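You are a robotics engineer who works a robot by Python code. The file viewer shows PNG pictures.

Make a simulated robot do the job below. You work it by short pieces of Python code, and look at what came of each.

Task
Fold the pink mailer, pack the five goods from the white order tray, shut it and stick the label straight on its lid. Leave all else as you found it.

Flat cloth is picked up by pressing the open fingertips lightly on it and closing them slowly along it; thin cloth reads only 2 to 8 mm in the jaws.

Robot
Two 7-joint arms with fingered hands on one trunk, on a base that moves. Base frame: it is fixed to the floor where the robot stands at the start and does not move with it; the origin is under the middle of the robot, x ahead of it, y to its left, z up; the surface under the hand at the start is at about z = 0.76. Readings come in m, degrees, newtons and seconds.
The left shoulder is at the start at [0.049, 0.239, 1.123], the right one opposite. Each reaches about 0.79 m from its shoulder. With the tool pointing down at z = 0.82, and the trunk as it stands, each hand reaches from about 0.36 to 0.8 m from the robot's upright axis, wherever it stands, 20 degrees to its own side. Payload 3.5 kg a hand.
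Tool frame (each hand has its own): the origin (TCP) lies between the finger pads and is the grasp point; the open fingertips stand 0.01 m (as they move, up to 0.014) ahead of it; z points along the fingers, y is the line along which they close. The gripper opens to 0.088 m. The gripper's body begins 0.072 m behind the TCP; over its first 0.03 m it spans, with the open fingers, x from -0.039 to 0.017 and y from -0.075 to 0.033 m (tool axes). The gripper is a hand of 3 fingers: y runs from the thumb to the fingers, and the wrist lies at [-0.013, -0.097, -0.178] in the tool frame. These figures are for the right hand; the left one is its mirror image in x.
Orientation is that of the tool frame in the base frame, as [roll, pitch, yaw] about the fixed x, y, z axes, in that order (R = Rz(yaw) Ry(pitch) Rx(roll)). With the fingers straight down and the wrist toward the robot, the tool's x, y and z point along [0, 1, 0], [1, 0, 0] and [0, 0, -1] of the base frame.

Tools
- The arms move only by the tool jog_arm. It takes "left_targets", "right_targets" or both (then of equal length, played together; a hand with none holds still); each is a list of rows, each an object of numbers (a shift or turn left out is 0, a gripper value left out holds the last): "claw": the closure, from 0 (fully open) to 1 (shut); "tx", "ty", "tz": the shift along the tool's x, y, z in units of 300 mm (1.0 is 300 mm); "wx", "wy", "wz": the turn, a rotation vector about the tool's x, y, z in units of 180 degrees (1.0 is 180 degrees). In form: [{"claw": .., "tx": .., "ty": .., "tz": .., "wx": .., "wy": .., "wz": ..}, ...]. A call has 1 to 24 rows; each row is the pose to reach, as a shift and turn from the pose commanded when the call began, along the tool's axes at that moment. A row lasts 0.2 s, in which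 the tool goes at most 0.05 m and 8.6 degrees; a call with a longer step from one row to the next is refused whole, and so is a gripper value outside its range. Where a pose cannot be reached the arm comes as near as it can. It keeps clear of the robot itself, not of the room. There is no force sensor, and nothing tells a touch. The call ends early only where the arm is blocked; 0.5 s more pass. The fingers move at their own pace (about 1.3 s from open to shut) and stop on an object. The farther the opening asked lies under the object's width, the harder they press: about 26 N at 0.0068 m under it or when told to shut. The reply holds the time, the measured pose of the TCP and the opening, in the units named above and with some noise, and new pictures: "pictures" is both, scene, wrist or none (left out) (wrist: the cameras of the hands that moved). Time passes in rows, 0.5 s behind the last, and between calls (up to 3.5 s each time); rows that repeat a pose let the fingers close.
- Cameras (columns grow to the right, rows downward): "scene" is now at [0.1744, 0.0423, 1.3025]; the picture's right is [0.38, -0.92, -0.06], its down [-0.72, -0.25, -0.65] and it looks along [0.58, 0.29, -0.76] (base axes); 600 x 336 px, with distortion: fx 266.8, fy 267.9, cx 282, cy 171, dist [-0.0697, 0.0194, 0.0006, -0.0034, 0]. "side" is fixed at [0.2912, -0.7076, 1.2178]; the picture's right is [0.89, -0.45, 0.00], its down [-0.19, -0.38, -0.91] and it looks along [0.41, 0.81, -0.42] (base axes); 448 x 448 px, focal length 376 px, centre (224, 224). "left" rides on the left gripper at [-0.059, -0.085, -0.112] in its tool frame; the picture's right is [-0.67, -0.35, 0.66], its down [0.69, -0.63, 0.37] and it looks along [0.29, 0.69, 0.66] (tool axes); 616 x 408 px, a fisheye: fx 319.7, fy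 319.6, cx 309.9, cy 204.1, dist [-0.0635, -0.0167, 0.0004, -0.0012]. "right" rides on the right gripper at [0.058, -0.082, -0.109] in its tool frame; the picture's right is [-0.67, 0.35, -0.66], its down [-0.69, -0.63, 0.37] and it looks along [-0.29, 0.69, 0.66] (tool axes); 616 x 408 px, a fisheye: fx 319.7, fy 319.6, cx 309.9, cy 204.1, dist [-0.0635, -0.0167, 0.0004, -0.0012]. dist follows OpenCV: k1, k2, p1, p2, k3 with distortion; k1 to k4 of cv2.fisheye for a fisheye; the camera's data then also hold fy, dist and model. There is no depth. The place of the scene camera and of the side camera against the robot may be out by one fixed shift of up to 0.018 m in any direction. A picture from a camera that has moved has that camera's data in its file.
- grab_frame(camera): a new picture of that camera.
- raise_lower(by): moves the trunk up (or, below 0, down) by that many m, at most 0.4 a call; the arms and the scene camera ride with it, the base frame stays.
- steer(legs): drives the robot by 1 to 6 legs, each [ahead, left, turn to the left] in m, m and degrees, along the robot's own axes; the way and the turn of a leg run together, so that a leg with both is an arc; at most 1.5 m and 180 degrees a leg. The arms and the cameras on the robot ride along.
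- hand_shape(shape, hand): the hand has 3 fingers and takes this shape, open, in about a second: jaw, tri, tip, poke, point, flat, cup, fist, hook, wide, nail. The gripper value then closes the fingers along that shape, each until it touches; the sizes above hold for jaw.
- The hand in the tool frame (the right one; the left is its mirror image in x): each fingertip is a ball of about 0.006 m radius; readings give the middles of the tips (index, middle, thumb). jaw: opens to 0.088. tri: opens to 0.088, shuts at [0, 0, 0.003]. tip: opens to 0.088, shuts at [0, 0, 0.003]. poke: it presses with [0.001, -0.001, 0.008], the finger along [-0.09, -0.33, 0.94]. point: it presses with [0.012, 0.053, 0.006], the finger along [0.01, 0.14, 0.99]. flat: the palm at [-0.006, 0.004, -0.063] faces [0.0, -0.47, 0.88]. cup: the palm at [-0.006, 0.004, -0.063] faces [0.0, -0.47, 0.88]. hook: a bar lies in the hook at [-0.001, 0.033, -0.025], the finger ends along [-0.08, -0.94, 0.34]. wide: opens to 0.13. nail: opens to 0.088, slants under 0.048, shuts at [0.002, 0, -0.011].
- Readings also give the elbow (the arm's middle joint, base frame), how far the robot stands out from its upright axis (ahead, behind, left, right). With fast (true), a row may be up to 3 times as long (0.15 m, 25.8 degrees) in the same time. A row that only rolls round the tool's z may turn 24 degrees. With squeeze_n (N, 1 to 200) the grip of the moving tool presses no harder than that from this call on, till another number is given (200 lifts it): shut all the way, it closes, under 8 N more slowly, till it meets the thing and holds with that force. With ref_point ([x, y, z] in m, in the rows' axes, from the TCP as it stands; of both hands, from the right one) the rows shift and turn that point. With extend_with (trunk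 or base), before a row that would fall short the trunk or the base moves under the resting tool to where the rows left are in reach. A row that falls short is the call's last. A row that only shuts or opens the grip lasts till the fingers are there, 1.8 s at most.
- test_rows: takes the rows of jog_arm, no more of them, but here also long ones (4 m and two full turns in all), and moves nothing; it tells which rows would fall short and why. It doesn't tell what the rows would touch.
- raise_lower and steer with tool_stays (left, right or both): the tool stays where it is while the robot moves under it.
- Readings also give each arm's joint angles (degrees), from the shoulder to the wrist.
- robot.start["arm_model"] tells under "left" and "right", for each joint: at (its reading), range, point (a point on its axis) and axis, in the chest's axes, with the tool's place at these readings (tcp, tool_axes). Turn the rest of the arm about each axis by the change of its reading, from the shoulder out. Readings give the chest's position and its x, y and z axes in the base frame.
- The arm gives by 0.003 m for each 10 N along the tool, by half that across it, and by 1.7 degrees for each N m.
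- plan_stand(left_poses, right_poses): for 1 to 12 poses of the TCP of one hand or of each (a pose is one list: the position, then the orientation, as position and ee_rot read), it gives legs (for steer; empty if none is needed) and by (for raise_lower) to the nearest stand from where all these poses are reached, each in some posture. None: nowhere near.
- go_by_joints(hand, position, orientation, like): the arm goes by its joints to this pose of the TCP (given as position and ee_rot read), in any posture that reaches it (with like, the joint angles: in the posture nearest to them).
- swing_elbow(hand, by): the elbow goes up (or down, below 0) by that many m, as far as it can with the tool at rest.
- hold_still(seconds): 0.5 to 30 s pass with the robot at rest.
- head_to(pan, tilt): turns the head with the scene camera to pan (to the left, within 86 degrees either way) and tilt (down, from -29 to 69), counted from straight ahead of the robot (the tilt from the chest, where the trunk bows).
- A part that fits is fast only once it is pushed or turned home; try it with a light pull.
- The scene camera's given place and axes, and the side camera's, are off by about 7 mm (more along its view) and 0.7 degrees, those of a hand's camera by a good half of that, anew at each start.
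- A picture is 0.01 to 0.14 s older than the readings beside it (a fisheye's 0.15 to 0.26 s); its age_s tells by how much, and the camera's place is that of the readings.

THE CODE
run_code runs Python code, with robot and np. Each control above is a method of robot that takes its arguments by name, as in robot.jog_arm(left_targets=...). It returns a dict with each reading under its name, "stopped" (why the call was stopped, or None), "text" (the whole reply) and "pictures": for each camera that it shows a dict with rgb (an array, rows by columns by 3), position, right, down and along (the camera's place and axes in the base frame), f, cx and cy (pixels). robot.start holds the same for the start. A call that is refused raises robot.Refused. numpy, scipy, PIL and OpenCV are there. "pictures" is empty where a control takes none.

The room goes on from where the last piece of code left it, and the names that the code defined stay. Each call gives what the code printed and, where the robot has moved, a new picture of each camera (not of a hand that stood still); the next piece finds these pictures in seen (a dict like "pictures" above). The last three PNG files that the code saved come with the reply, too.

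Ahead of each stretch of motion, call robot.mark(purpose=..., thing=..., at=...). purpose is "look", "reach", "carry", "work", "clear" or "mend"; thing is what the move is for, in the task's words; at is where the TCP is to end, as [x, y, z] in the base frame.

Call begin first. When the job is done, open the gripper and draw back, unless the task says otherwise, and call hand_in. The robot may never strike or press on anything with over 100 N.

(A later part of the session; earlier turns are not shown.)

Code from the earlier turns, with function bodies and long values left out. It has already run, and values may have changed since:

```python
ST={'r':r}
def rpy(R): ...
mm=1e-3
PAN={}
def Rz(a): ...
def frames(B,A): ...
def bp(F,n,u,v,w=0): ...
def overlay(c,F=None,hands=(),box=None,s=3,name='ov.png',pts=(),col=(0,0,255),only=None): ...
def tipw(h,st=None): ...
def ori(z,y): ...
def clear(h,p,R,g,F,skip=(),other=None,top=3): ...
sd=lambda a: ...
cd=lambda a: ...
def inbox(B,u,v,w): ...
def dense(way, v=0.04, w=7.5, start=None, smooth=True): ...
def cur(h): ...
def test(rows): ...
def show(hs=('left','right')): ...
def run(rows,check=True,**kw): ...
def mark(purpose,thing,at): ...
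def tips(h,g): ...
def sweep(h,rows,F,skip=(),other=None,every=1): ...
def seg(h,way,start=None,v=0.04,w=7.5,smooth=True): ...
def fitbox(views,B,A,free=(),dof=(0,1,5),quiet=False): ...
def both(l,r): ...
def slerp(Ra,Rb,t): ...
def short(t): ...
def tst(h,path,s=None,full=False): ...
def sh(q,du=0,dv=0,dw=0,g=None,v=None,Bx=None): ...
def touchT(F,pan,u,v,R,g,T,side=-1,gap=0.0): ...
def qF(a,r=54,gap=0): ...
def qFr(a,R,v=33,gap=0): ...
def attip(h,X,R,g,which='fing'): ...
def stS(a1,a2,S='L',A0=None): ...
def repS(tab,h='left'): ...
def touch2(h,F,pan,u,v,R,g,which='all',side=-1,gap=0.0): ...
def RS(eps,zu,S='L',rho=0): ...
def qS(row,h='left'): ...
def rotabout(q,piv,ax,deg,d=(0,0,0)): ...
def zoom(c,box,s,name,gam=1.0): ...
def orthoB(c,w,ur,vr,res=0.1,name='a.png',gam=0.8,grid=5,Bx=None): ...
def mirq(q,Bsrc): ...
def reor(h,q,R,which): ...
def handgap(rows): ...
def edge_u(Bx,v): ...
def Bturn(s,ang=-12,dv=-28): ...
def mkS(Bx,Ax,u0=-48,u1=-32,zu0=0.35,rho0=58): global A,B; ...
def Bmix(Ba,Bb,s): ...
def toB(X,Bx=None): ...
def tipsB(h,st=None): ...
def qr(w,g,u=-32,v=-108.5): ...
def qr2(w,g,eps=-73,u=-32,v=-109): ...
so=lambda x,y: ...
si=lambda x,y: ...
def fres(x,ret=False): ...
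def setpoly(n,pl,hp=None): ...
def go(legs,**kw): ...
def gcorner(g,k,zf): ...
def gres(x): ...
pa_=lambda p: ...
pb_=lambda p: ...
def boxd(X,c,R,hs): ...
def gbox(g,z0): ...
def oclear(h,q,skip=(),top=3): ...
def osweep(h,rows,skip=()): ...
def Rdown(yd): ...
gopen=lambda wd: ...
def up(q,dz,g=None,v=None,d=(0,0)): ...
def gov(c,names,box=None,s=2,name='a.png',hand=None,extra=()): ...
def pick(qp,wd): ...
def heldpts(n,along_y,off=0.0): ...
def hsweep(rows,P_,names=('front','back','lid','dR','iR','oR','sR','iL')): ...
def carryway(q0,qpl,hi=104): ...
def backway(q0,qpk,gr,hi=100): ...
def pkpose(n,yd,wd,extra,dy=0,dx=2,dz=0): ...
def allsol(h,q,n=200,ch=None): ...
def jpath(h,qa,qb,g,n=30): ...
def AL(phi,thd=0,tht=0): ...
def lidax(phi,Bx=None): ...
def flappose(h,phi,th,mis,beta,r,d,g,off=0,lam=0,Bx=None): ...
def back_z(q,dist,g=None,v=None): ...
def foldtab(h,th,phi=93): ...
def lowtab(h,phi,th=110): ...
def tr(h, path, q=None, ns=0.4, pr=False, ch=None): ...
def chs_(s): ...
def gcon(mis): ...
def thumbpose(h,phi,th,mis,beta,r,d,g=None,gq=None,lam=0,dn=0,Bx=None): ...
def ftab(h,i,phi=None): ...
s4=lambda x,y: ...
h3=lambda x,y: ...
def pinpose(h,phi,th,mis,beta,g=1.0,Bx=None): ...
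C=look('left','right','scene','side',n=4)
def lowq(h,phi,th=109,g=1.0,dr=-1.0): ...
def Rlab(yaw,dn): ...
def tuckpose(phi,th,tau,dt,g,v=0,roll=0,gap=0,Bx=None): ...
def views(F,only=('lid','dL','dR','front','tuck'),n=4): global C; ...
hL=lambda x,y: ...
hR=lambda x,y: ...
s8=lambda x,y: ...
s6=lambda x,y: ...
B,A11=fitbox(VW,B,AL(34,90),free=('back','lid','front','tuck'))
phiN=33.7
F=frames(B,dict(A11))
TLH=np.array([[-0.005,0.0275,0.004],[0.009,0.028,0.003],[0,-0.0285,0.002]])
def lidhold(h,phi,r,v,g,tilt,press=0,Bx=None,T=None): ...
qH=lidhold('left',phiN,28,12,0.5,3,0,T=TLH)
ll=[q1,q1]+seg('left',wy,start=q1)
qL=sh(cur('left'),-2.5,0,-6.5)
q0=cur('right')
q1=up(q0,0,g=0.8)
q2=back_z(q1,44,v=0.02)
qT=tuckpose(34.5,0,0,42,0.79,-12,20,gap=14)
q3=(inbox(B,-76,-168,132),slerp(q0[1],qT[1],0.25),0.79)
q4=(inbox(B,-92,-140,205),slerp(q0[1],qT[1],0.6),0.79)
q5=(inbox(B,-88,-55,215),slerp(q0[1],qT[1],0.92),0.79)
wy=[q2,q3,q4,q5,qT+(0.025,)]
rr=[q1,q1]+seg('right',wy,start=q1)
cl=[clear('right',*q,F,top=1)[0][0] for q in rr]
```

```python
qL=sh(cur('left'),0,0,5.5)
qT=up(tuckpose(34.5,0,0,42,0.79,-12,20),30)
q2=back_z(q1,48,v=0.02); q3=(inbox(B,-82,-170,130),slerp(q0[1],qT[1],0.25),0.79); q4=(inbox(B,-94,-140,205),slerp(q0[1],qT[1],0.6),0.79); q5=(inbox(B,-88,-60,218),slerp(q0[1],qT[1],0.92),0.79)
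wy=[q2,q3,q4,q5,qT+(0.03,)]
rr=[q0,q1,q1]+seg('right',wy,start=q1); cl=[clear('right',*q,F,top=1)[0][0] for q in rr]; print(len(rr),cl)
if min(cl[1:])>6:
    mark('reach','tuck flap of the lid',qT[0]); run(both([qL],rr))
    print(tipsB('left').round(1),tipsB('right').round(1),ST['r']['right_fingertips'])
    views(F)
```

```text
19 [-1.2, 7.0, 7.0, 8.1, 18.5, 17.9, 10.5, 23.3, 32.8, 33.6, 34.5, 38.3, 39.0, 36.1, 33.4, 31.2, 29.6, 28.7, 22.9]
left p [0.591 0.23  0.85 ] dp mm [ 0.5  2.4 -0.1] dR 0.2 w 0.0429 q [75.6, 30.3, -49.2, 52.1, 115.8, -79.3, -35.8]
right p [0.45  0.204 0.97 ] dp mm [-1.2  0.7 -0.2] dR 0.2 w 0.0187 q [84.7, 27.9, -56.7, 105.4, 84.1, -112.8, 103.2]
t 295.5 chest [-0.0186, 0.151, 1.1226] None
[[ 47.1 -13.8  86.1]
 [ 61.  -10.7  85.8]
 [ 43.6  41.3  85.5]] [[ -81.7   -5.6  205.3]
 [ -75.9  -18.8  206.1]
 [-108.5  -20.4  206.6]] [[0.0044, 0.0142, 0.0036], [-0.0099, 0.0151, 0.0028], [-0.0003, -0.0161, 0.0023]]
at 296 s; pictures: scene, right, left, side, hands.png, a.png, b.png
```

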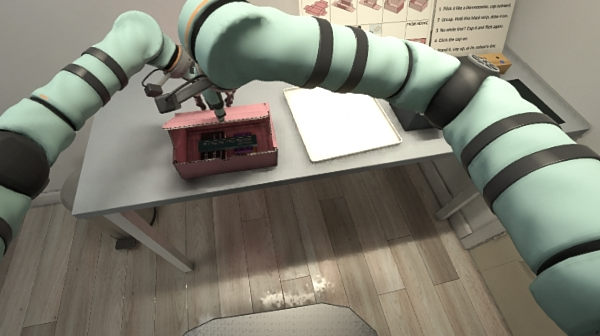

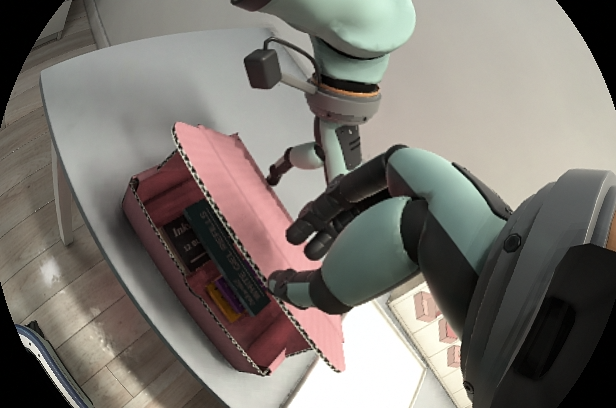

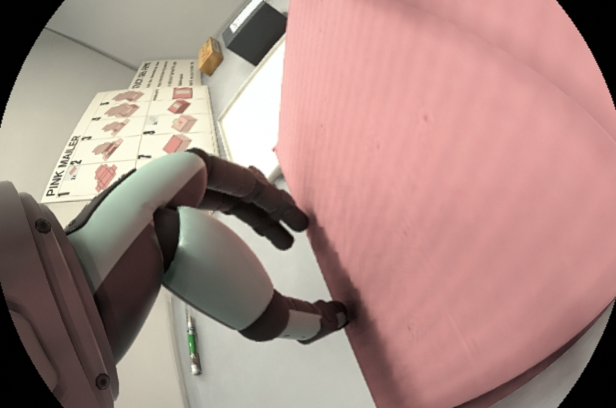

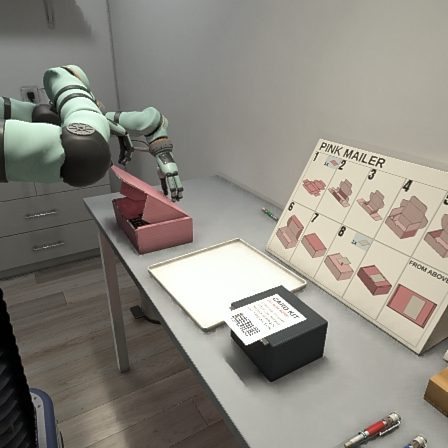

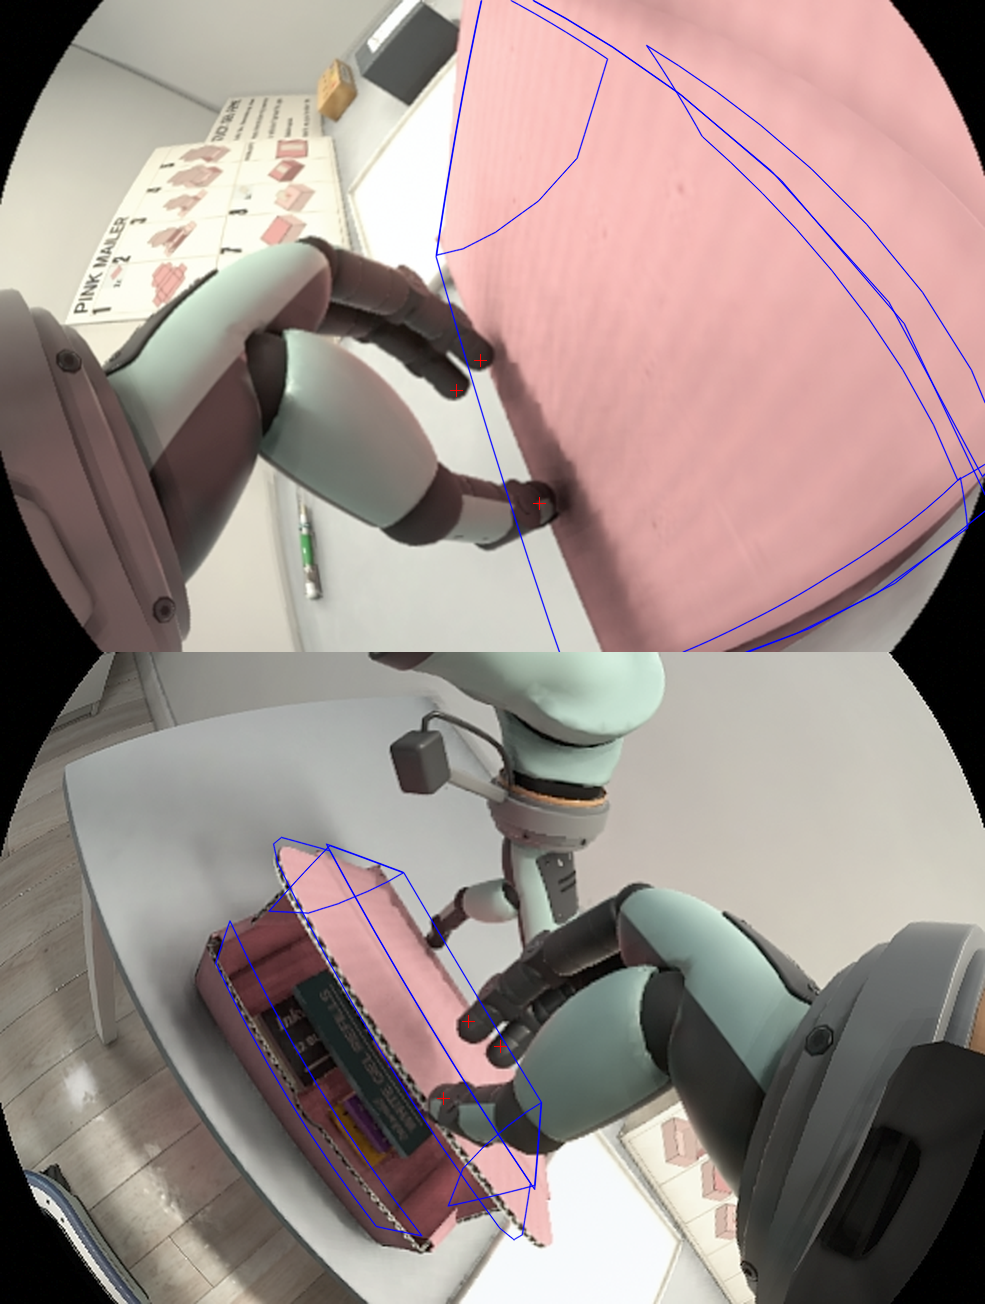

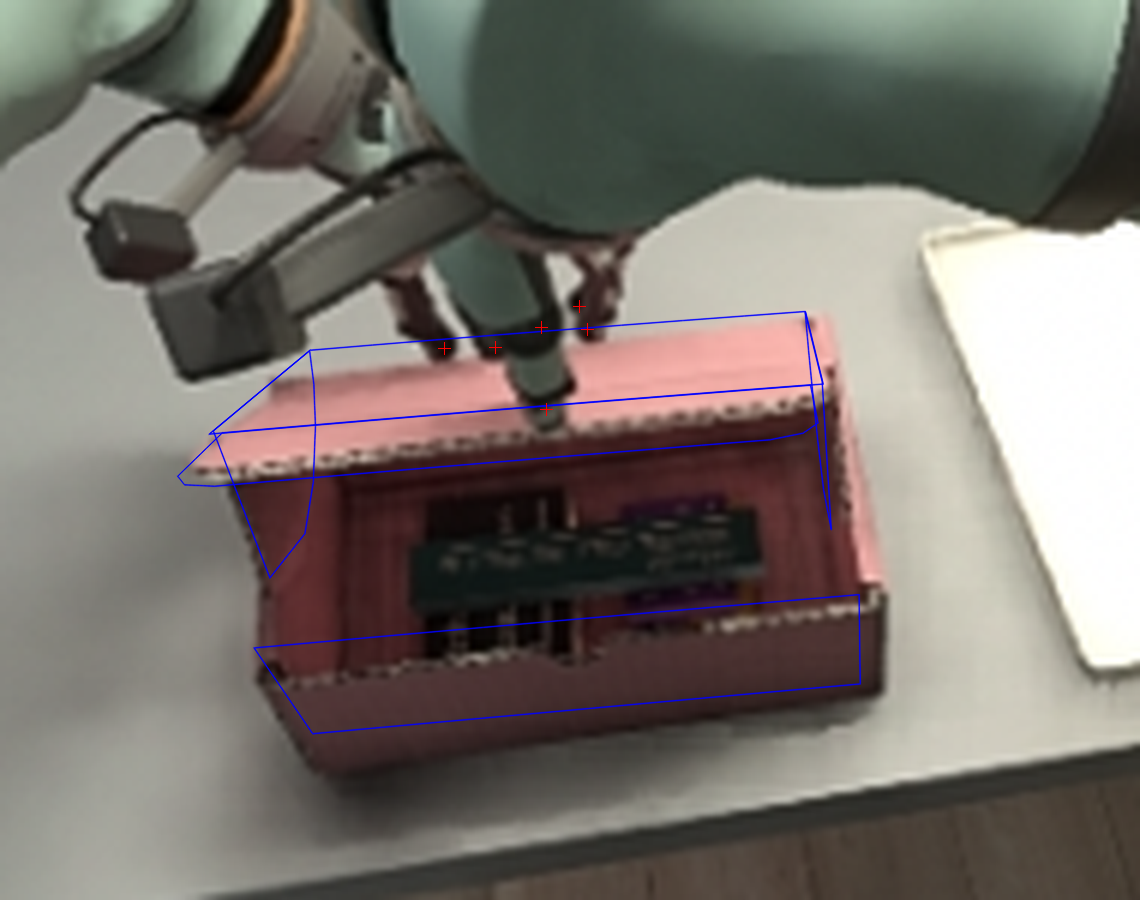

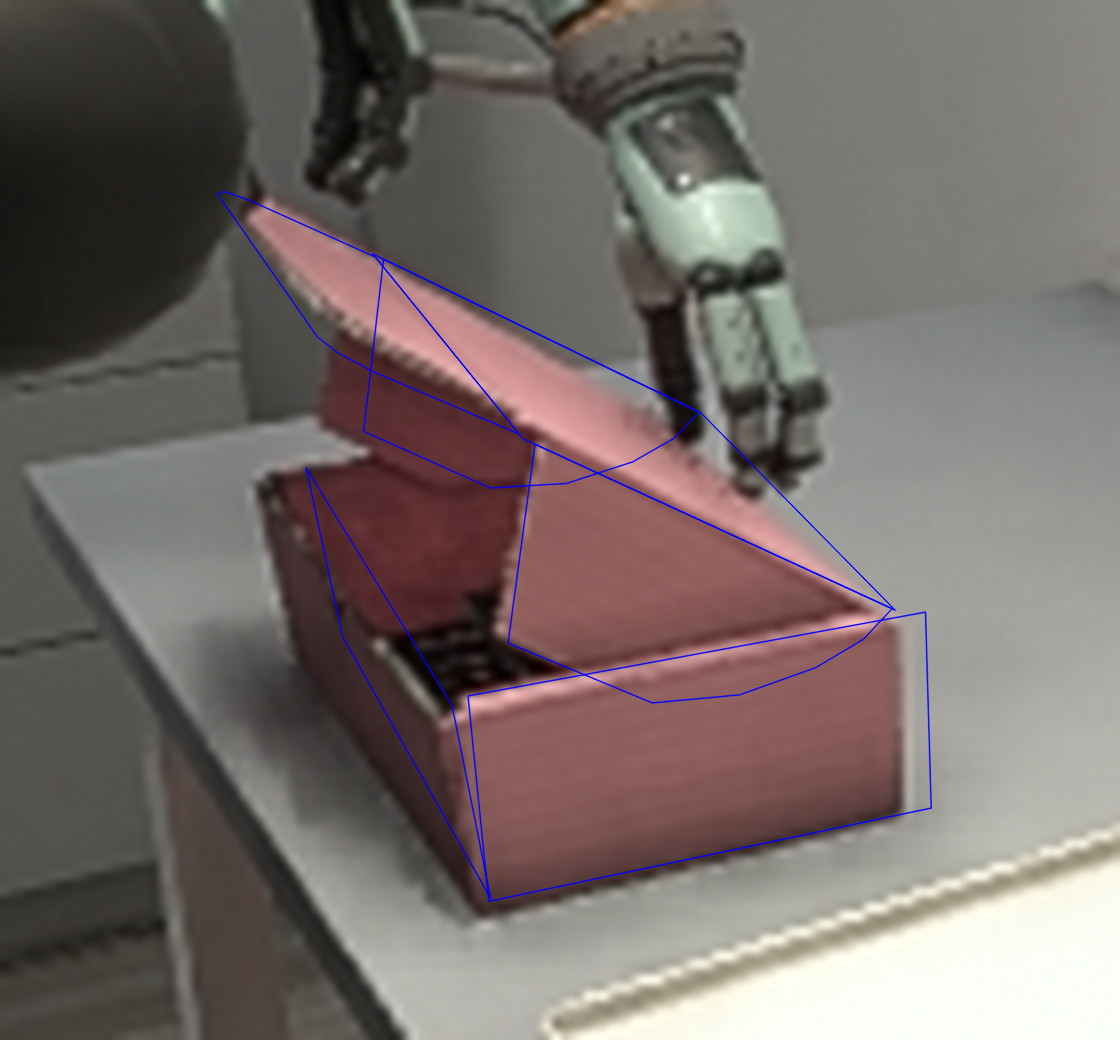

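```python
VW=[(C['right'],{('tuck',337,89):hR(281,852),('tuck',337,-89):hR(545,1246),('front',-140,-108):hR(422,1250),('front',-140,108):hR(211,940),('base',-73.5,110):hR(195,985)}),
(C['side'],{('base',-73.5,-110.5):s8(485,915),('base',73.5,-110.5):s8(902,814),('tuck',339,86):s8(249,208),('oR',73.3,-181):s8(898,620),('dR',251.3,-159):s8(497,637),('front',-140,108):s8(260,486),('front',-140,-108):s8(440,716),('lid',278.7,-100):s8(517,424)}),
(C['scene'],{('tuck',338,88):s6(192,472),('tuck',338,-88):s6(826,400),('base',-73.5,110):s6(322,775),('base',-73.5,-110):s6(882,694),('front',-140,108):s6(264,684),('front',-140,-108):s6(876,602)})]
Bo=B; B,A12=fitbox(VW,B,A11,free=('back','lid','front','tuck'))
phiN=180-A12['back']-A12['lid']; print('phi',phiN)
Fq=frames(B,A12); print('hinge',toB(bp(Fq,'lid',141.1,0)).round(1),'K',toB(bp(Fq,'lid',278.7,0)).round(1),'tip',toB(bp(Fq,'tuck',340.3,0)).round(1),'front top',toB(bp(Fq,'front',-140,0)).round(1))
t_,R_=Fq['lid']; print((((tipw('left')-t_)@R_)/mm-[141.1,0,0]).round(1)); print(tipsB('left').round(1),tipsB('right').round(1))
overlay(C['left'],Fq,(),None,2,'a.png',only=('lid','tuck'),pts=list(tipw('left'))); overlay(C['right'],Fq,(),(100,100,400,400),4,'b.png',only=('lid','tuck','front'),pts=list(tipw('right')))
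```

```text
box [0.529 0.213 0.761] rpy [0.  0.  1.7] {'back': 90.8, 'lid': 53.1, 'ebL': 90.0, 'ebR': 90.0, 'oL': 90.0, 'front': 87.4, 'efL': 90.0, 'efR': 90.0, 'sL': 90.0, 'iL': 90.0, 'oR': 90.0, 'sR': 90.0, 'iR': 90.0, 'dL': 90.0, 'dR': 90.0, 'tuck': -3.6} res [0.8 0.4 0.4 0.9 2.7 2.2 0.8 7.9 0.9 0.5 0.6 0.3 1.  2.1 1.4 0.5 1.5 1.2 1. ]
phi 36.122874691939245
hinge [[71.4  0.  68.8]] K [[-39.7   0.  149.9]] tip [[-87.1   0.  189.2]] front top [[-75.4   0.   67.6]]
[[ 19.  -13.2  -7.6]
 [  7.5 -10.7 -15.6]
 [ 19.3  42.1  -6.7]]
[[ 60.5 -13.2  86.1]
 [ 74.5 -10.7  85.8]
 [ 59.8  42.1  85.5]] [[-67.7   1.4 205.3]
 [-62.6 -12.  206.1]
 [-95.3 -11.9 206.6]]
at 296 s; pictures: a.png, b.png
```

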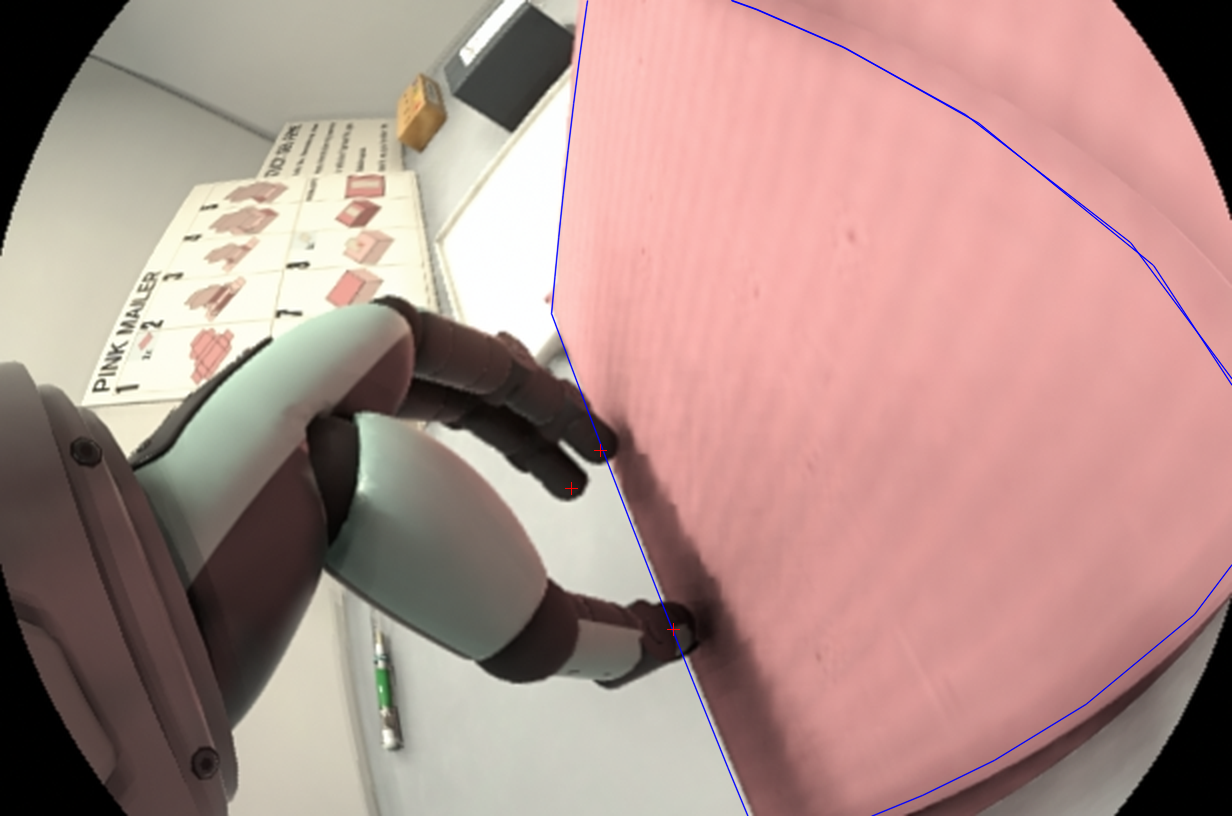

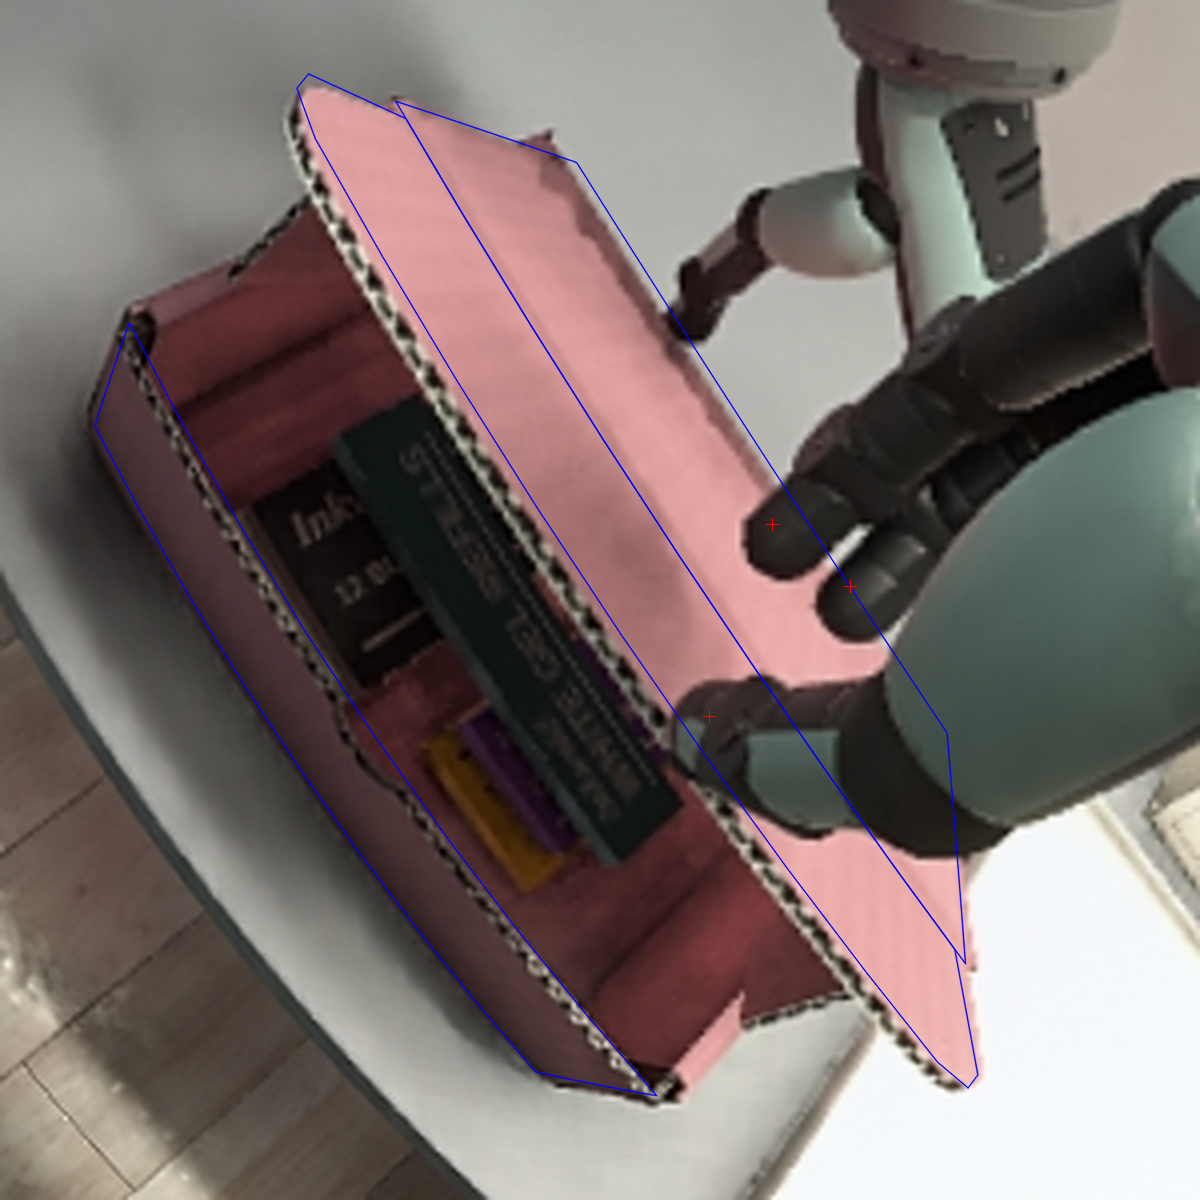

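```python
Ab=dict(A12,tuck=0); phiN=36.5
def tauf(th): return float(np.interp(th,[0,8,50,62,110],[0,0,42,48,48]))
for th in(0,15,30,45,60,75,90,105):
    q=tuckpose(phiN,th,tauf(th),44,0.79,-2,20)
    print(th,toB(q[0]).round(0),clear('right',*q,frames(B,AL(phiN,90,th)),top=5))
pth=[cur('right')]+[tuckpose(phiN,th,tauf(th),44,0.79,-2,20) for th in(0,15,30,45,60,75,90,108)]+[tuckpose(phiN,108,48,44,0.3,-2,20),tuckpose(20,108,48,36,0.3,-2,20)]
print(tr('right',pth),tst('right',pth[1:]),handgap(both([cur('left')],pth)))
print(clear('right',*pth[-1],frames(B,AL(20,90,108)),top=5))
```

```text
0 [[-85.  -5. 186.]] [(-0.9, 'tuck', 'idx'), (1.8, 'tuck', 'mid'), (5.0, 'tuck', 'thb'), (36.0, 'lid', 'mid'), (39.6, 'lid', 'idx')]
15 [[-93.  -5. 175.]] [(-0.6, 'tuck', 'idx'), (1.5, 'tuck', 'mid'), (4.4, 'tuck', 'thb'), (35.4, 'lid', 'mid'), (39.8, 'lid', 'idx')]
30 [[-97.  -5. 160.]] [(-0.6, 'tuck', 'idx'), (1.5, 'tuck', 'mid'), (4.4, 'tuck', 'thb'), (35.4, 'lid', 'mid'), (39.8, 'lid', 'idx')]
45 [[-97.  -5. 145.]] [(-0.6, 'tuck', 'idx'), (1.5, 'tuck', 'mid'), (4.4, 'tuck', 'thb'), (35.4, 'lid', 'mid'), (39.8, 'lid', 'idx')]
60 [[-95.  -5. 131.]] [(-0.4, 'tuck', 'idx'), (1.3, 'tuck', 'mid'), (4.1, 'tuck', 'thb'), (34.5, 'lid', 'mid'), (40.0, 'lid', 'idx')]
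75 [[-90.  -5. 120.]] [(0.1, 'tuck', 'idx'), (0.8, 'tuck', 'mid'), (5.5, 'tuck', 'thb'), (30.5, 'lid', 'mid'), (38.7, 'front', 'thb')]
90 [[-83.  -5. 110.]] [(0.1, 'tuck', 'mid'), (0.8, 'tuck', 'idx'), (9.3, 'tuck', 'thb'), (25.9, 'lid', 'mid'), (27.1, 'front', 'thb')]
105 [[-74.  -5. 103.]] [(-0.5, 'tuck', 'mid'), (1.4, 'tuck', 'idx'), (14.0, 'tuck', 'thb'), (16.9, 'front', 'thb'), (19.5, 'lid', 'mid')]
(array([  64.,   23.,  -92.,  105.,    1., -105.,  121.]), np.float64(0.0), 25, array([ 0.28, -0.13,  0.95])) OK [80, 75, 81, 88, 95, 99, 99, 98, 95, 101, 111]
[(-1.6, 'tuck', 'mid'), (2.5, 'tuck', 'idx'), (5.9, 'front', 'idx'), (11.3, 'front', 'mid'), (13.0, 'lid', 'mid')]
at 296 s; pictures: scene, side
```

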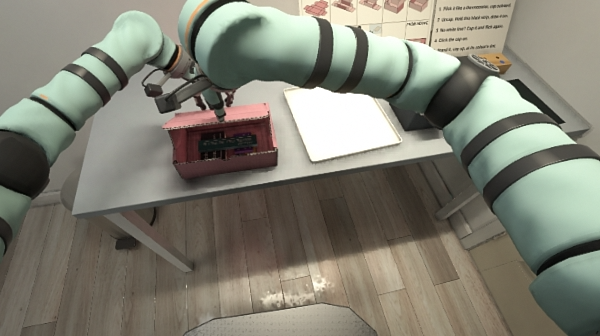

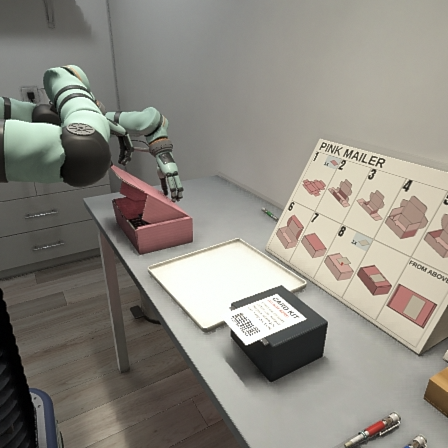

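```python
def tq(th,phi=None,dt=None,g=0.79,gap=0,Bx=None): return tuckpose(phiN if phi is None else phi,th,tauf(th),float(np.interp(th,[0,20],[44,41.5])) if dt is None else dt,g,-2,20,gap,Bx=Bx)
rr=seg('right',[up(tq(0),6,v=0.014)]+[tq(th)+(0.01,) for th in(2,15,30,45,60)]); print(len(rr))
mark('work','tuck flap of the lid',rr[-1][0]); run({'right':rr}); show(['left'])
print(tipsB('left').round(1),tipsB('right').round(1),ST['r']['right_fingertips'])
views(frames(B,AL(phiN,90,60)))
```

```text
15
right p [0.439 0.204 0.894] dp mm [ 1.5 -0.4  0.5] dR 0.1 w 0.0184 q [69.7, 25.0, -84.7, 115.8, 12.8, -112.2, 115.7]
t 299.0 chest [-0.0191, 0.152, 1.1215] None
left p [0.591 0.229 0.848] dp mm [ 0.8  1.4 -2.3] dR 0.1 w 0.044 q [75.3, 30.1, -49.1, 51.9, 115.7, -79.1, -36.2]
t 299.0 chest [-0.0191, 0.152, 1.1215] None
[[ 60.8 -14.2  84. ]
 [ 74.8 -11.7  83.6]
 [ 59.1  42.7  83.9]] [[-79.7   3.9 138.7]
 [-76.9  -9.9 143.3]
 [-99.5 -11.6 119.7]] [[0.0049, 0.0149, 0.0039], [-0.0099, 0.0151, 0.0028], [-0.0003, -0.0161, 0.0023]]
at 299 s; pictures: scene, right, side, hands.png, a.png, b.png
```

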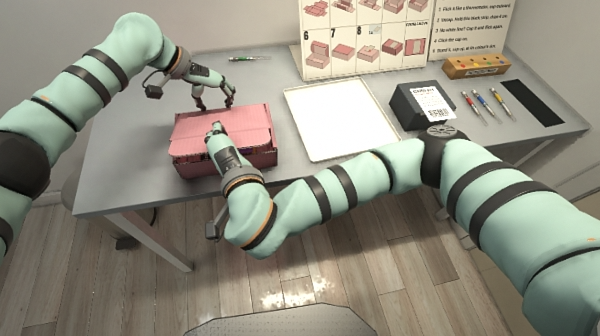

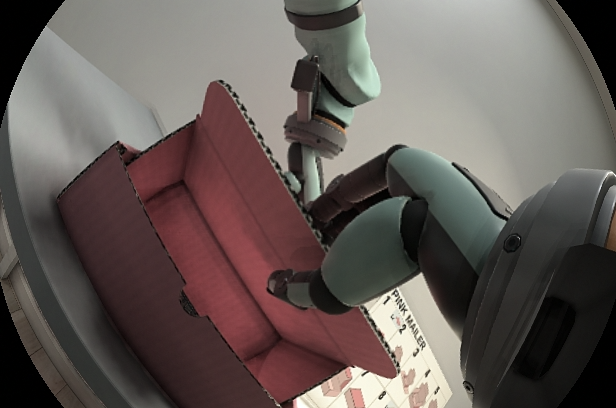

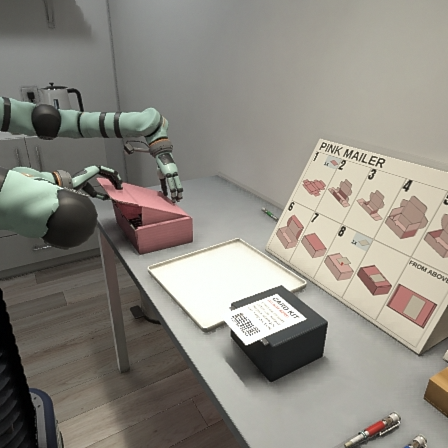

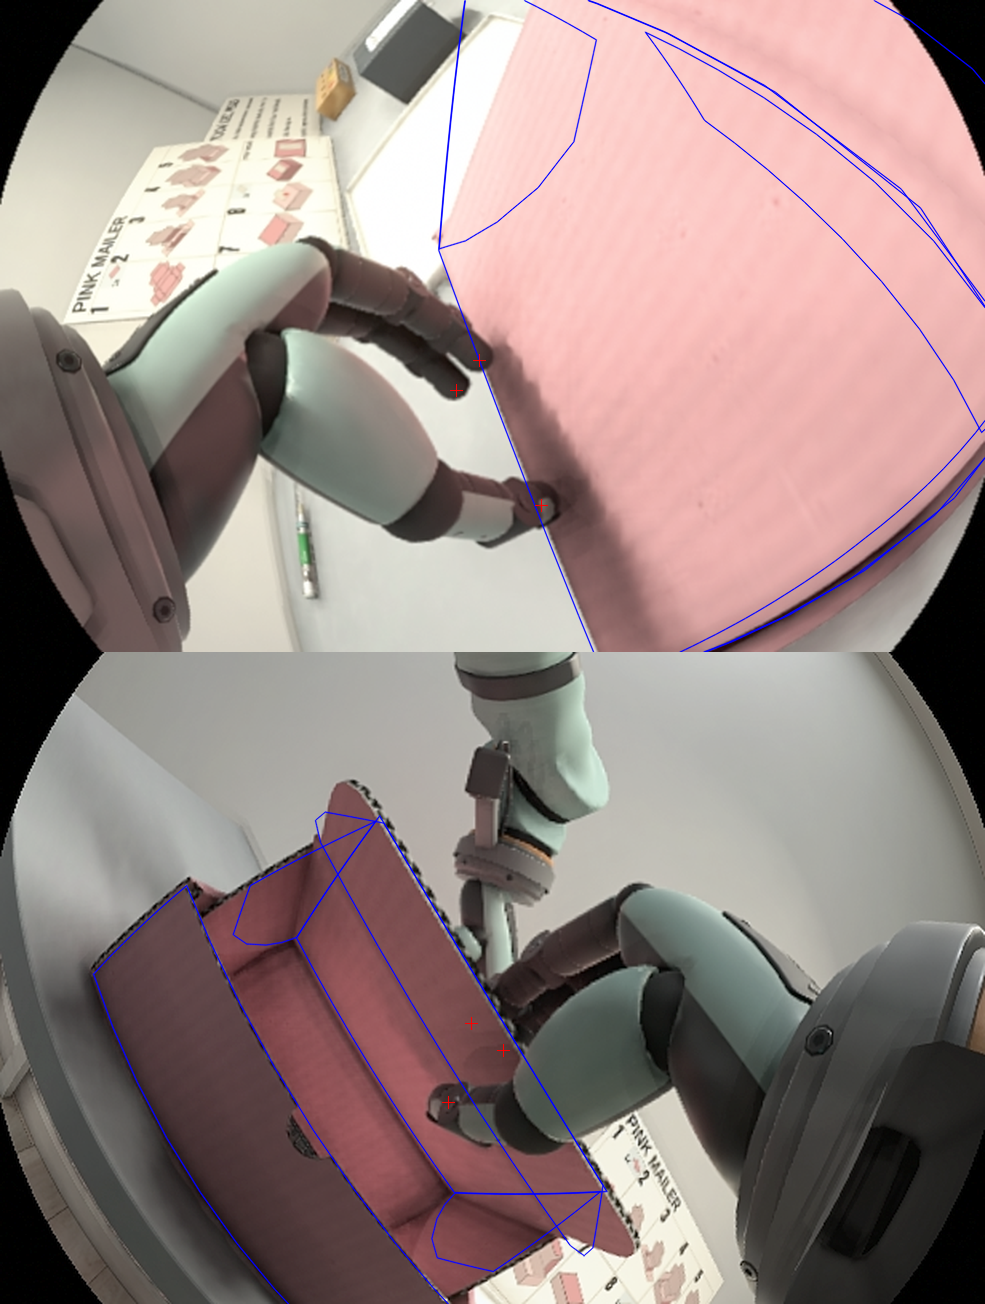

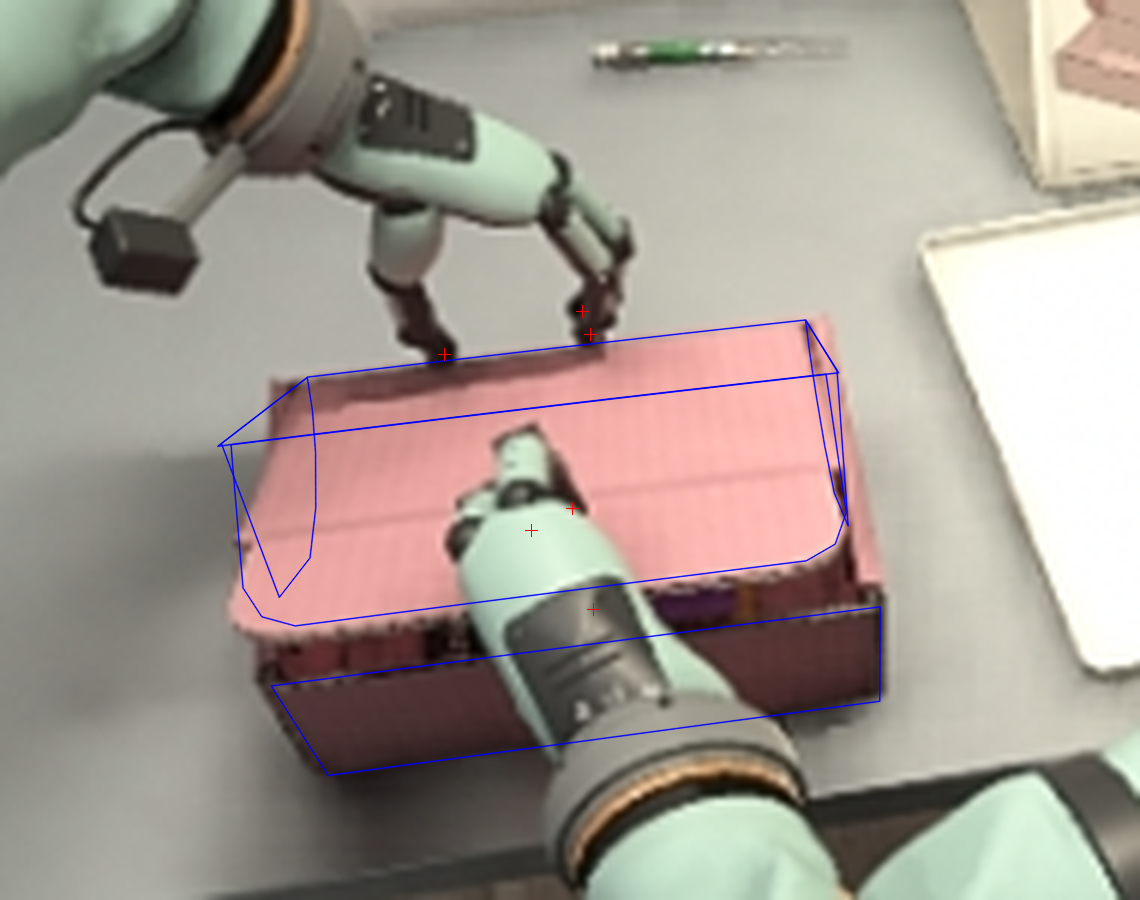

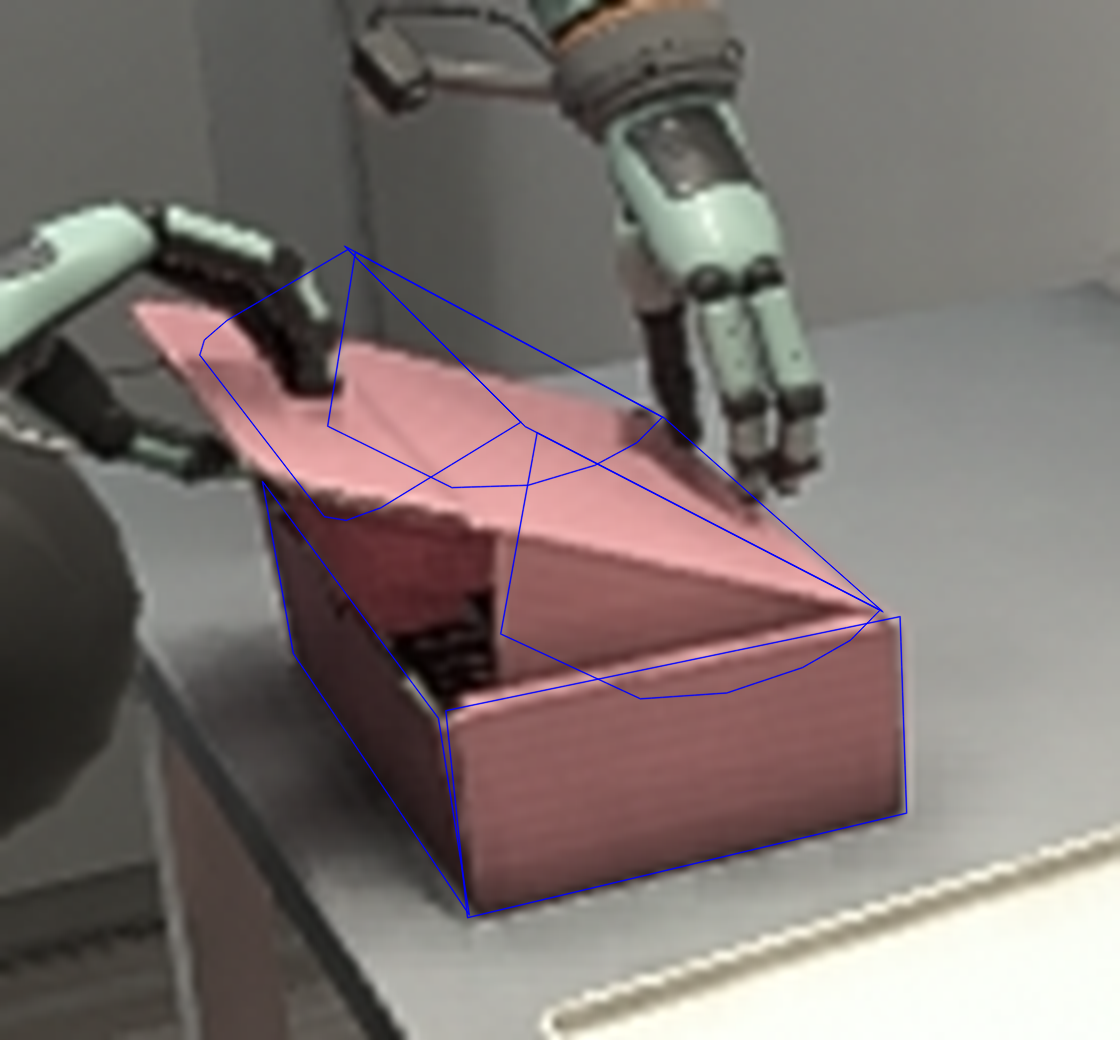

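```python
import inspect
print(PAN)
print(B, Ab)
views(frames(B,AL(23,90,8)))
print(tipsB('left')); print(tipsB('right'))
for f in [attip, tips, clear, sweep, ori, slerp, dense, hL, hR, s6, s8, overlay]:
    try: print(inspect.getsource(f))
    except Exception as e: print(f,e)
```

```text
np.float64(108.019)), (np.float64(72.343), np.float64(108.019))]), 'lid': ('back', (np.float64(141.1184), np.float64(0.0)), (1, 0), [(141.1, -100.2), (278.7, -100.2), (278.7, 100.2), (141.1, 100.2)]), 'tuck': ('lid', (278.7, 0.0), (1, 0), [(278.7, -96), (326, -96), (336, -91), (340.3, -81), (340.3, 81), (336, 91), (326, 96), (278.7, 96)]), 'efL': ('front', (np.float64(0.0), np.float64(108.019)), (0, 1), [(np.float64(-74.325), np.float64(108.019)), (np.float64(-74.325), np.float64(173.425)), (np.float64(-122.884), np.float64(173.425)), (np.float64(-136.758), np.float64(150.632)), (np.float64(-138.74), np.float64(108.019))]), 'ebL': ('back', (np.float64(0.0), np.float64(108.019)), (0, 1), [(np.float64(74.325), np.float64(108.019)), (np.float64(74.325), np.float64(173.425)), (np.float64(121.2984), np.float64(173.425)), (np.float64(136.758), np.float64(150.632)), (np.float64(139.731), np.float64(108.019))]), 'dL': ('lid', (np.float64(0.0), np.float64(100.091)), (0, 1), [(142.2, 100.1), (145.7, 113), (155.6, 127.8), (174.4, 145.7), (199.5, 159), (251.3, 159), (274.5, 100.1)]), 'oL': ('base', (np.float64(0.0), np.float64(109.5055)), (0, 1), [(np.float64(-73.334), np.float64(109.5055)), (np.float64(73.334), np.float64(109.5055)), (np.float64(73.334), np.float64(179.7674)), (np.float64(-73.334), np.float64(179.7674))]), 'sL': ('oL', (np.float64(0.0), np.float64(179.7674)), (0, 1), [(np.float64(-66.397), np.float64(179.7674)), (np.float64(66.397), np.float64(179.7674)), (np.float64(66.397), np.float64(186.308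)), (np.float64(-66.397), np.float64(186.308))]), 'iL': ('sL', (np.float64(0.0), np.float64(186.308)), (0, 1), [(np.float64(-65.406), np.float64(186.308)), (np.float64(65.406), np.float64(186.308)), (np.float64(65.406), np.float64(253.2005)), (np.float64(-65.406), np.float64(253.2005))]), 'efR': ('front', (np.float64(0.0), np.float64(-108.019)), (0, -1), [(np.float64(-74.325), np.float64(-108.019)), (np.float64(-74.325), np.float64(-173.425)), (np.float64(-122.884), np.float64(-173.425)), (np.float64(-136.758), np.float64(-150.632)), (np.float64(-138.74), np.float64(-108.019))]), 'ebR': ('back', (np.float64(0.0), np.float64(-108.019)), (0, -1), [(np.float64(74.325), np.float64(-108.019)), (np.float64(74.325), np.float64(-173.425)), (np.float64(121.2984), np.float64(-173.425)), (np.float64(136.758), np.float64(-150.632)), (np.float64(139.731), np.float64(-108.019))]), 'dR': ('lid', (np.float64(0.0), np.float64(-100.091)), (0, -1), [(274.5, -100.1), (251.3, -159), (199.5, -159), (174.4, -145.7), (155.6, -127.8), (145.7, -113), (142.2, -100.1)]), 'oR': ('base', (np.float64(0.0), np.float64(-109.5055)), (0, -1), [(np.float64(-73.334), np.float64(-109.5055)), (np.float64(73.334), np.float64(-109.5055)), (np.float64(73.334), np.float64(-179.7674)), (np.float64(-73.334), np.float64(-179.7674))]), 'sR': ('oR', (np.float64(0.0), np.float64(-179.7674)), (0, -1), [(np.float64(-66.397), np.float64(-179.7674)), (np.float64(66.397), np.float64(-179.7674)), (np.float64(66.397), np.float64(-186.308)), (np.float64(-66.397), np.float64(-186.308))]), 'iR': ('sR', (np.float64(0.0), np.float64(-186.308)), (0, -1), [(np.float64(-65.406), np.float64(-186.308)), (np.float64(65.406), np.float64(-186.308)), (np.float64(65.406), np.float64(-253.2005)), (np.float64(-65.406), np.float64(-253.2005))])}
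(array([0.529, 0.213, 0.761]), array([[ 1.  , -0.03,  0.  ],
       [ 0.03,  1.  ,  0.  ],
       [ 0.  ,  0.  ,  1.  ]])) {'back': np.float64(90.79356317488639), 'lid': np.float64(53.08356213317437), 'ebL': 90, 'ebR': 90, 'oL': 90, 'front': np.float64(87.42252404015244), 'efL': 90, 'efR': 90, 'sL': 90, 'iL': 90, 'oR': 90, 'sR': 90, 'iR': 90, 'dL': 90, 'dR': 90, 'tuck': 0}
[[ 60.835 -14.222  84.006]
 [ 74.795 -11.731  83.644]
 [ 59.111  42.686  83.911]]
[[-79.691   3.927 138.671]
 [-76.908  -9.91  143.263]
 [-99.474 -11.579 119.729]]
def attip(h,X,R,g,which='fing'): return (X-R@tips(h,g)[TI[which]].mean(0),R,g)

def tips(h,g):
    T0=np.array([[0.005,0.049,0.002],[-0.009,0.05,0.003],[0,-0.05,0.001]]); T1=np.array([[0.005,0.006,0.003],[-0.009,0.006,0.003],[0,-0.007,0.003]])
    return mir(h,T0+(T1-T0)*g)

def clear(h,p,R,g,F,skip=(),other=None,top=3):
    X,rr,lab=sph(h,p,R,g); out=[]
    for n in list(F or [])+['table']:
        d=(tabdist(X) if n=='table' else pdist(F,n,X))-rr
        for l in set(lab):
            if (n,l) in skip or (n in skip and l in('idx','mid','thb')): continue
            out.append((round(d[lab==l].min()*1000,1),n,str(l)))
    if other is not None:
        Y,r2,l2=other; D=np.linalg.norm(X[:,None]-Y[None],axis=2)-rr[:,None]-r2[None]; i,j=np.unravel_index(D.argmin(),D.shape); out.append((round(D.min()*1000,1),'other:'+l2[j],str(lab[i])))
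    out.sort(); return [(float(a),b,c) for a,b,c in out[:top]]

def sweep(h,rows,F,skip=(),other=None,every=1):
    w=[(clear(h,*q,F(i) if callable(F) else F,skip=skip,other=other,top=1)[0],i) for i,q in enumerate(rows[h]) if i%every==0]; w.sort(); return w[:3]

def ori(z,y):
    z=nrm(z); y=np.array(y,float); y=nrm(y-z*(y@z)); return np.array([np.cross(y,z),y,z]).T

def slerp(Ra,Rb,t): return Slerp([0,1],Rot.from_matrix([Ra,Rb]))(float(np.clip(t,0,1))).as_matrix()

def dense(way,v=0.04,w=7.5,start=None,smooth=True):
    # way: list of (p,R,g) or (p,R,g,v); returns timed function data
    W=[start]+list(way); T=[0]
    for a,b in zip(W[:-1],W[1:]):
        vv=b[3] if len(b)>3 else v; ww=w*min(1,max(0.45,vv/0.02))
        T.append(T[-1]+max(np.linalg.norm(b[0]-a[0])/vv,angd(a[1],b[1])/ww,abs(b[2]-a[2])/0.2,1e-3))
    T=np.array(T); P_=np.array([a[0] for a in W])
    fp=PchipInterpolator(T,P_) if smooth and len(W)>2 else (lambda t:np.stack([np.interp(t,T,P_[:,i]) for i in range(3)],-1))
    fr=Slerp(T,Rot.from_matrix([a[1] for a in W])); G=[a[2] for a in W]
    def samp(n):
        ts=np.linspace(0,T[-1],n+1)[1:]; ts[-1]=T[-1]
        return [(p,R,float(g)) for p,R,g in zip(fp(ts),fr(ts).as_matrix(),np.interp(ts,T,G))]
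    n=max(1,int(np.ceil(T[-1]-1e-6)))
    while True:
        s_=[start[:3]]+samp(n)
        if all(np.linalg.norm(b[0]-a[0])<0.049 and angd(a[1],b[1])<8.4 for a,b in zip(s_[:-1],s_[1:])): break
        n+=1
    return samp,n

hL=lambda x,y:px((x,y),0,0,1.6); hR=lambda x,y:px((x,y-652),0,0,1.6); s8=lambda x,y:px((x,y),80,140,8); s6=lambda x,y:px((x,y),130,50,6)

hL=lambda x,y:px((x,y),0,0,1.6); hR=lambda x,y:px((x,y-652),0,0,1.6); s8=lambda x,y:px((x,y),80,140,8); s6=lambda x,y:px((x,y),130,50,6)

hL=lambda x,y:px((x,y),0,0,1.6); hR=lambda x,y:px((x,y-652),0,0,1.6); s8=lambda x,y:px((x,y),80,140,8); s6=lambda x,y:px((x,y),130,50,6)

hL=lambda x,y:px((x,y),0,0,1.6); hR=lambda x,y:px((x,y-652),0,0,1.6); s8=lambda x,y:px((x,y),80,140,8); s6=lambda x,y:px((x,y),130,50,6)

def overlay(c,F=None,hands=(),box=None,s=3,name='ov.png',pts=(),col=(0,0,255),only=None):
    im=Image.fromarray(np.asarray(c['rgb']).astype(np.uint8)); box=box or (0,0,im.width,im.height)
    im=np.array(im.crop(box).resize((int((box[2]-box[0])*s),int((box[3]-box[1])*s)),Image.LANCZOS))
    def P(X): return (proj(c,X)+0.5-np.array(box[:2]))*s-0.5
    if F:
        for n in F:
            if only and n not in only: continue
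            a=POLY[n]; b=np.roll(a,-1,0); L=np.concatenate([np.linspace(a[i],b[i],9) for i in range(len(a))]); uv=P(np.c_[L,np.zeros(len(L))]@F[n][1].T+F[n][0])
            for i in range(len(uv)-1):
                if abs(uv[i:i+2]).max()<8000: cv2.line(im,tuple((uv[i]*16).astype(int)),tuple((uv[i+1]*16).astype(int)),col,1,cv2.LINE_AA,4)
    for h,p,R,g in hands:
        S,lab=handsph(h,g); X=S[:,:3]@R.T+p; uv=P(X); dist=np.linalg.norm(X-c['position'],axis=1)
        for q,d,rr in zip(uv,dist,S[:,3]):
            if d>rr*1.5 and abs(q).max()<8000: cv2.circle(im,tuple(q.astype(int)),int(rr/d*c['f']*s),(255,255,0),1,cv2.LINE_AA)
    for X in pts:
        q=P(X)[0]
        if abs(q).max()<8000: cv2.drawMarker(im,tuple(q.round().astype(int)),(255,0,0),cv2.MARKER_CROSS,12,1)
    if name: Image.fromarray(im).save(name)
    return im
at 299 s; pictures: hands.png, a.png, b.png
```

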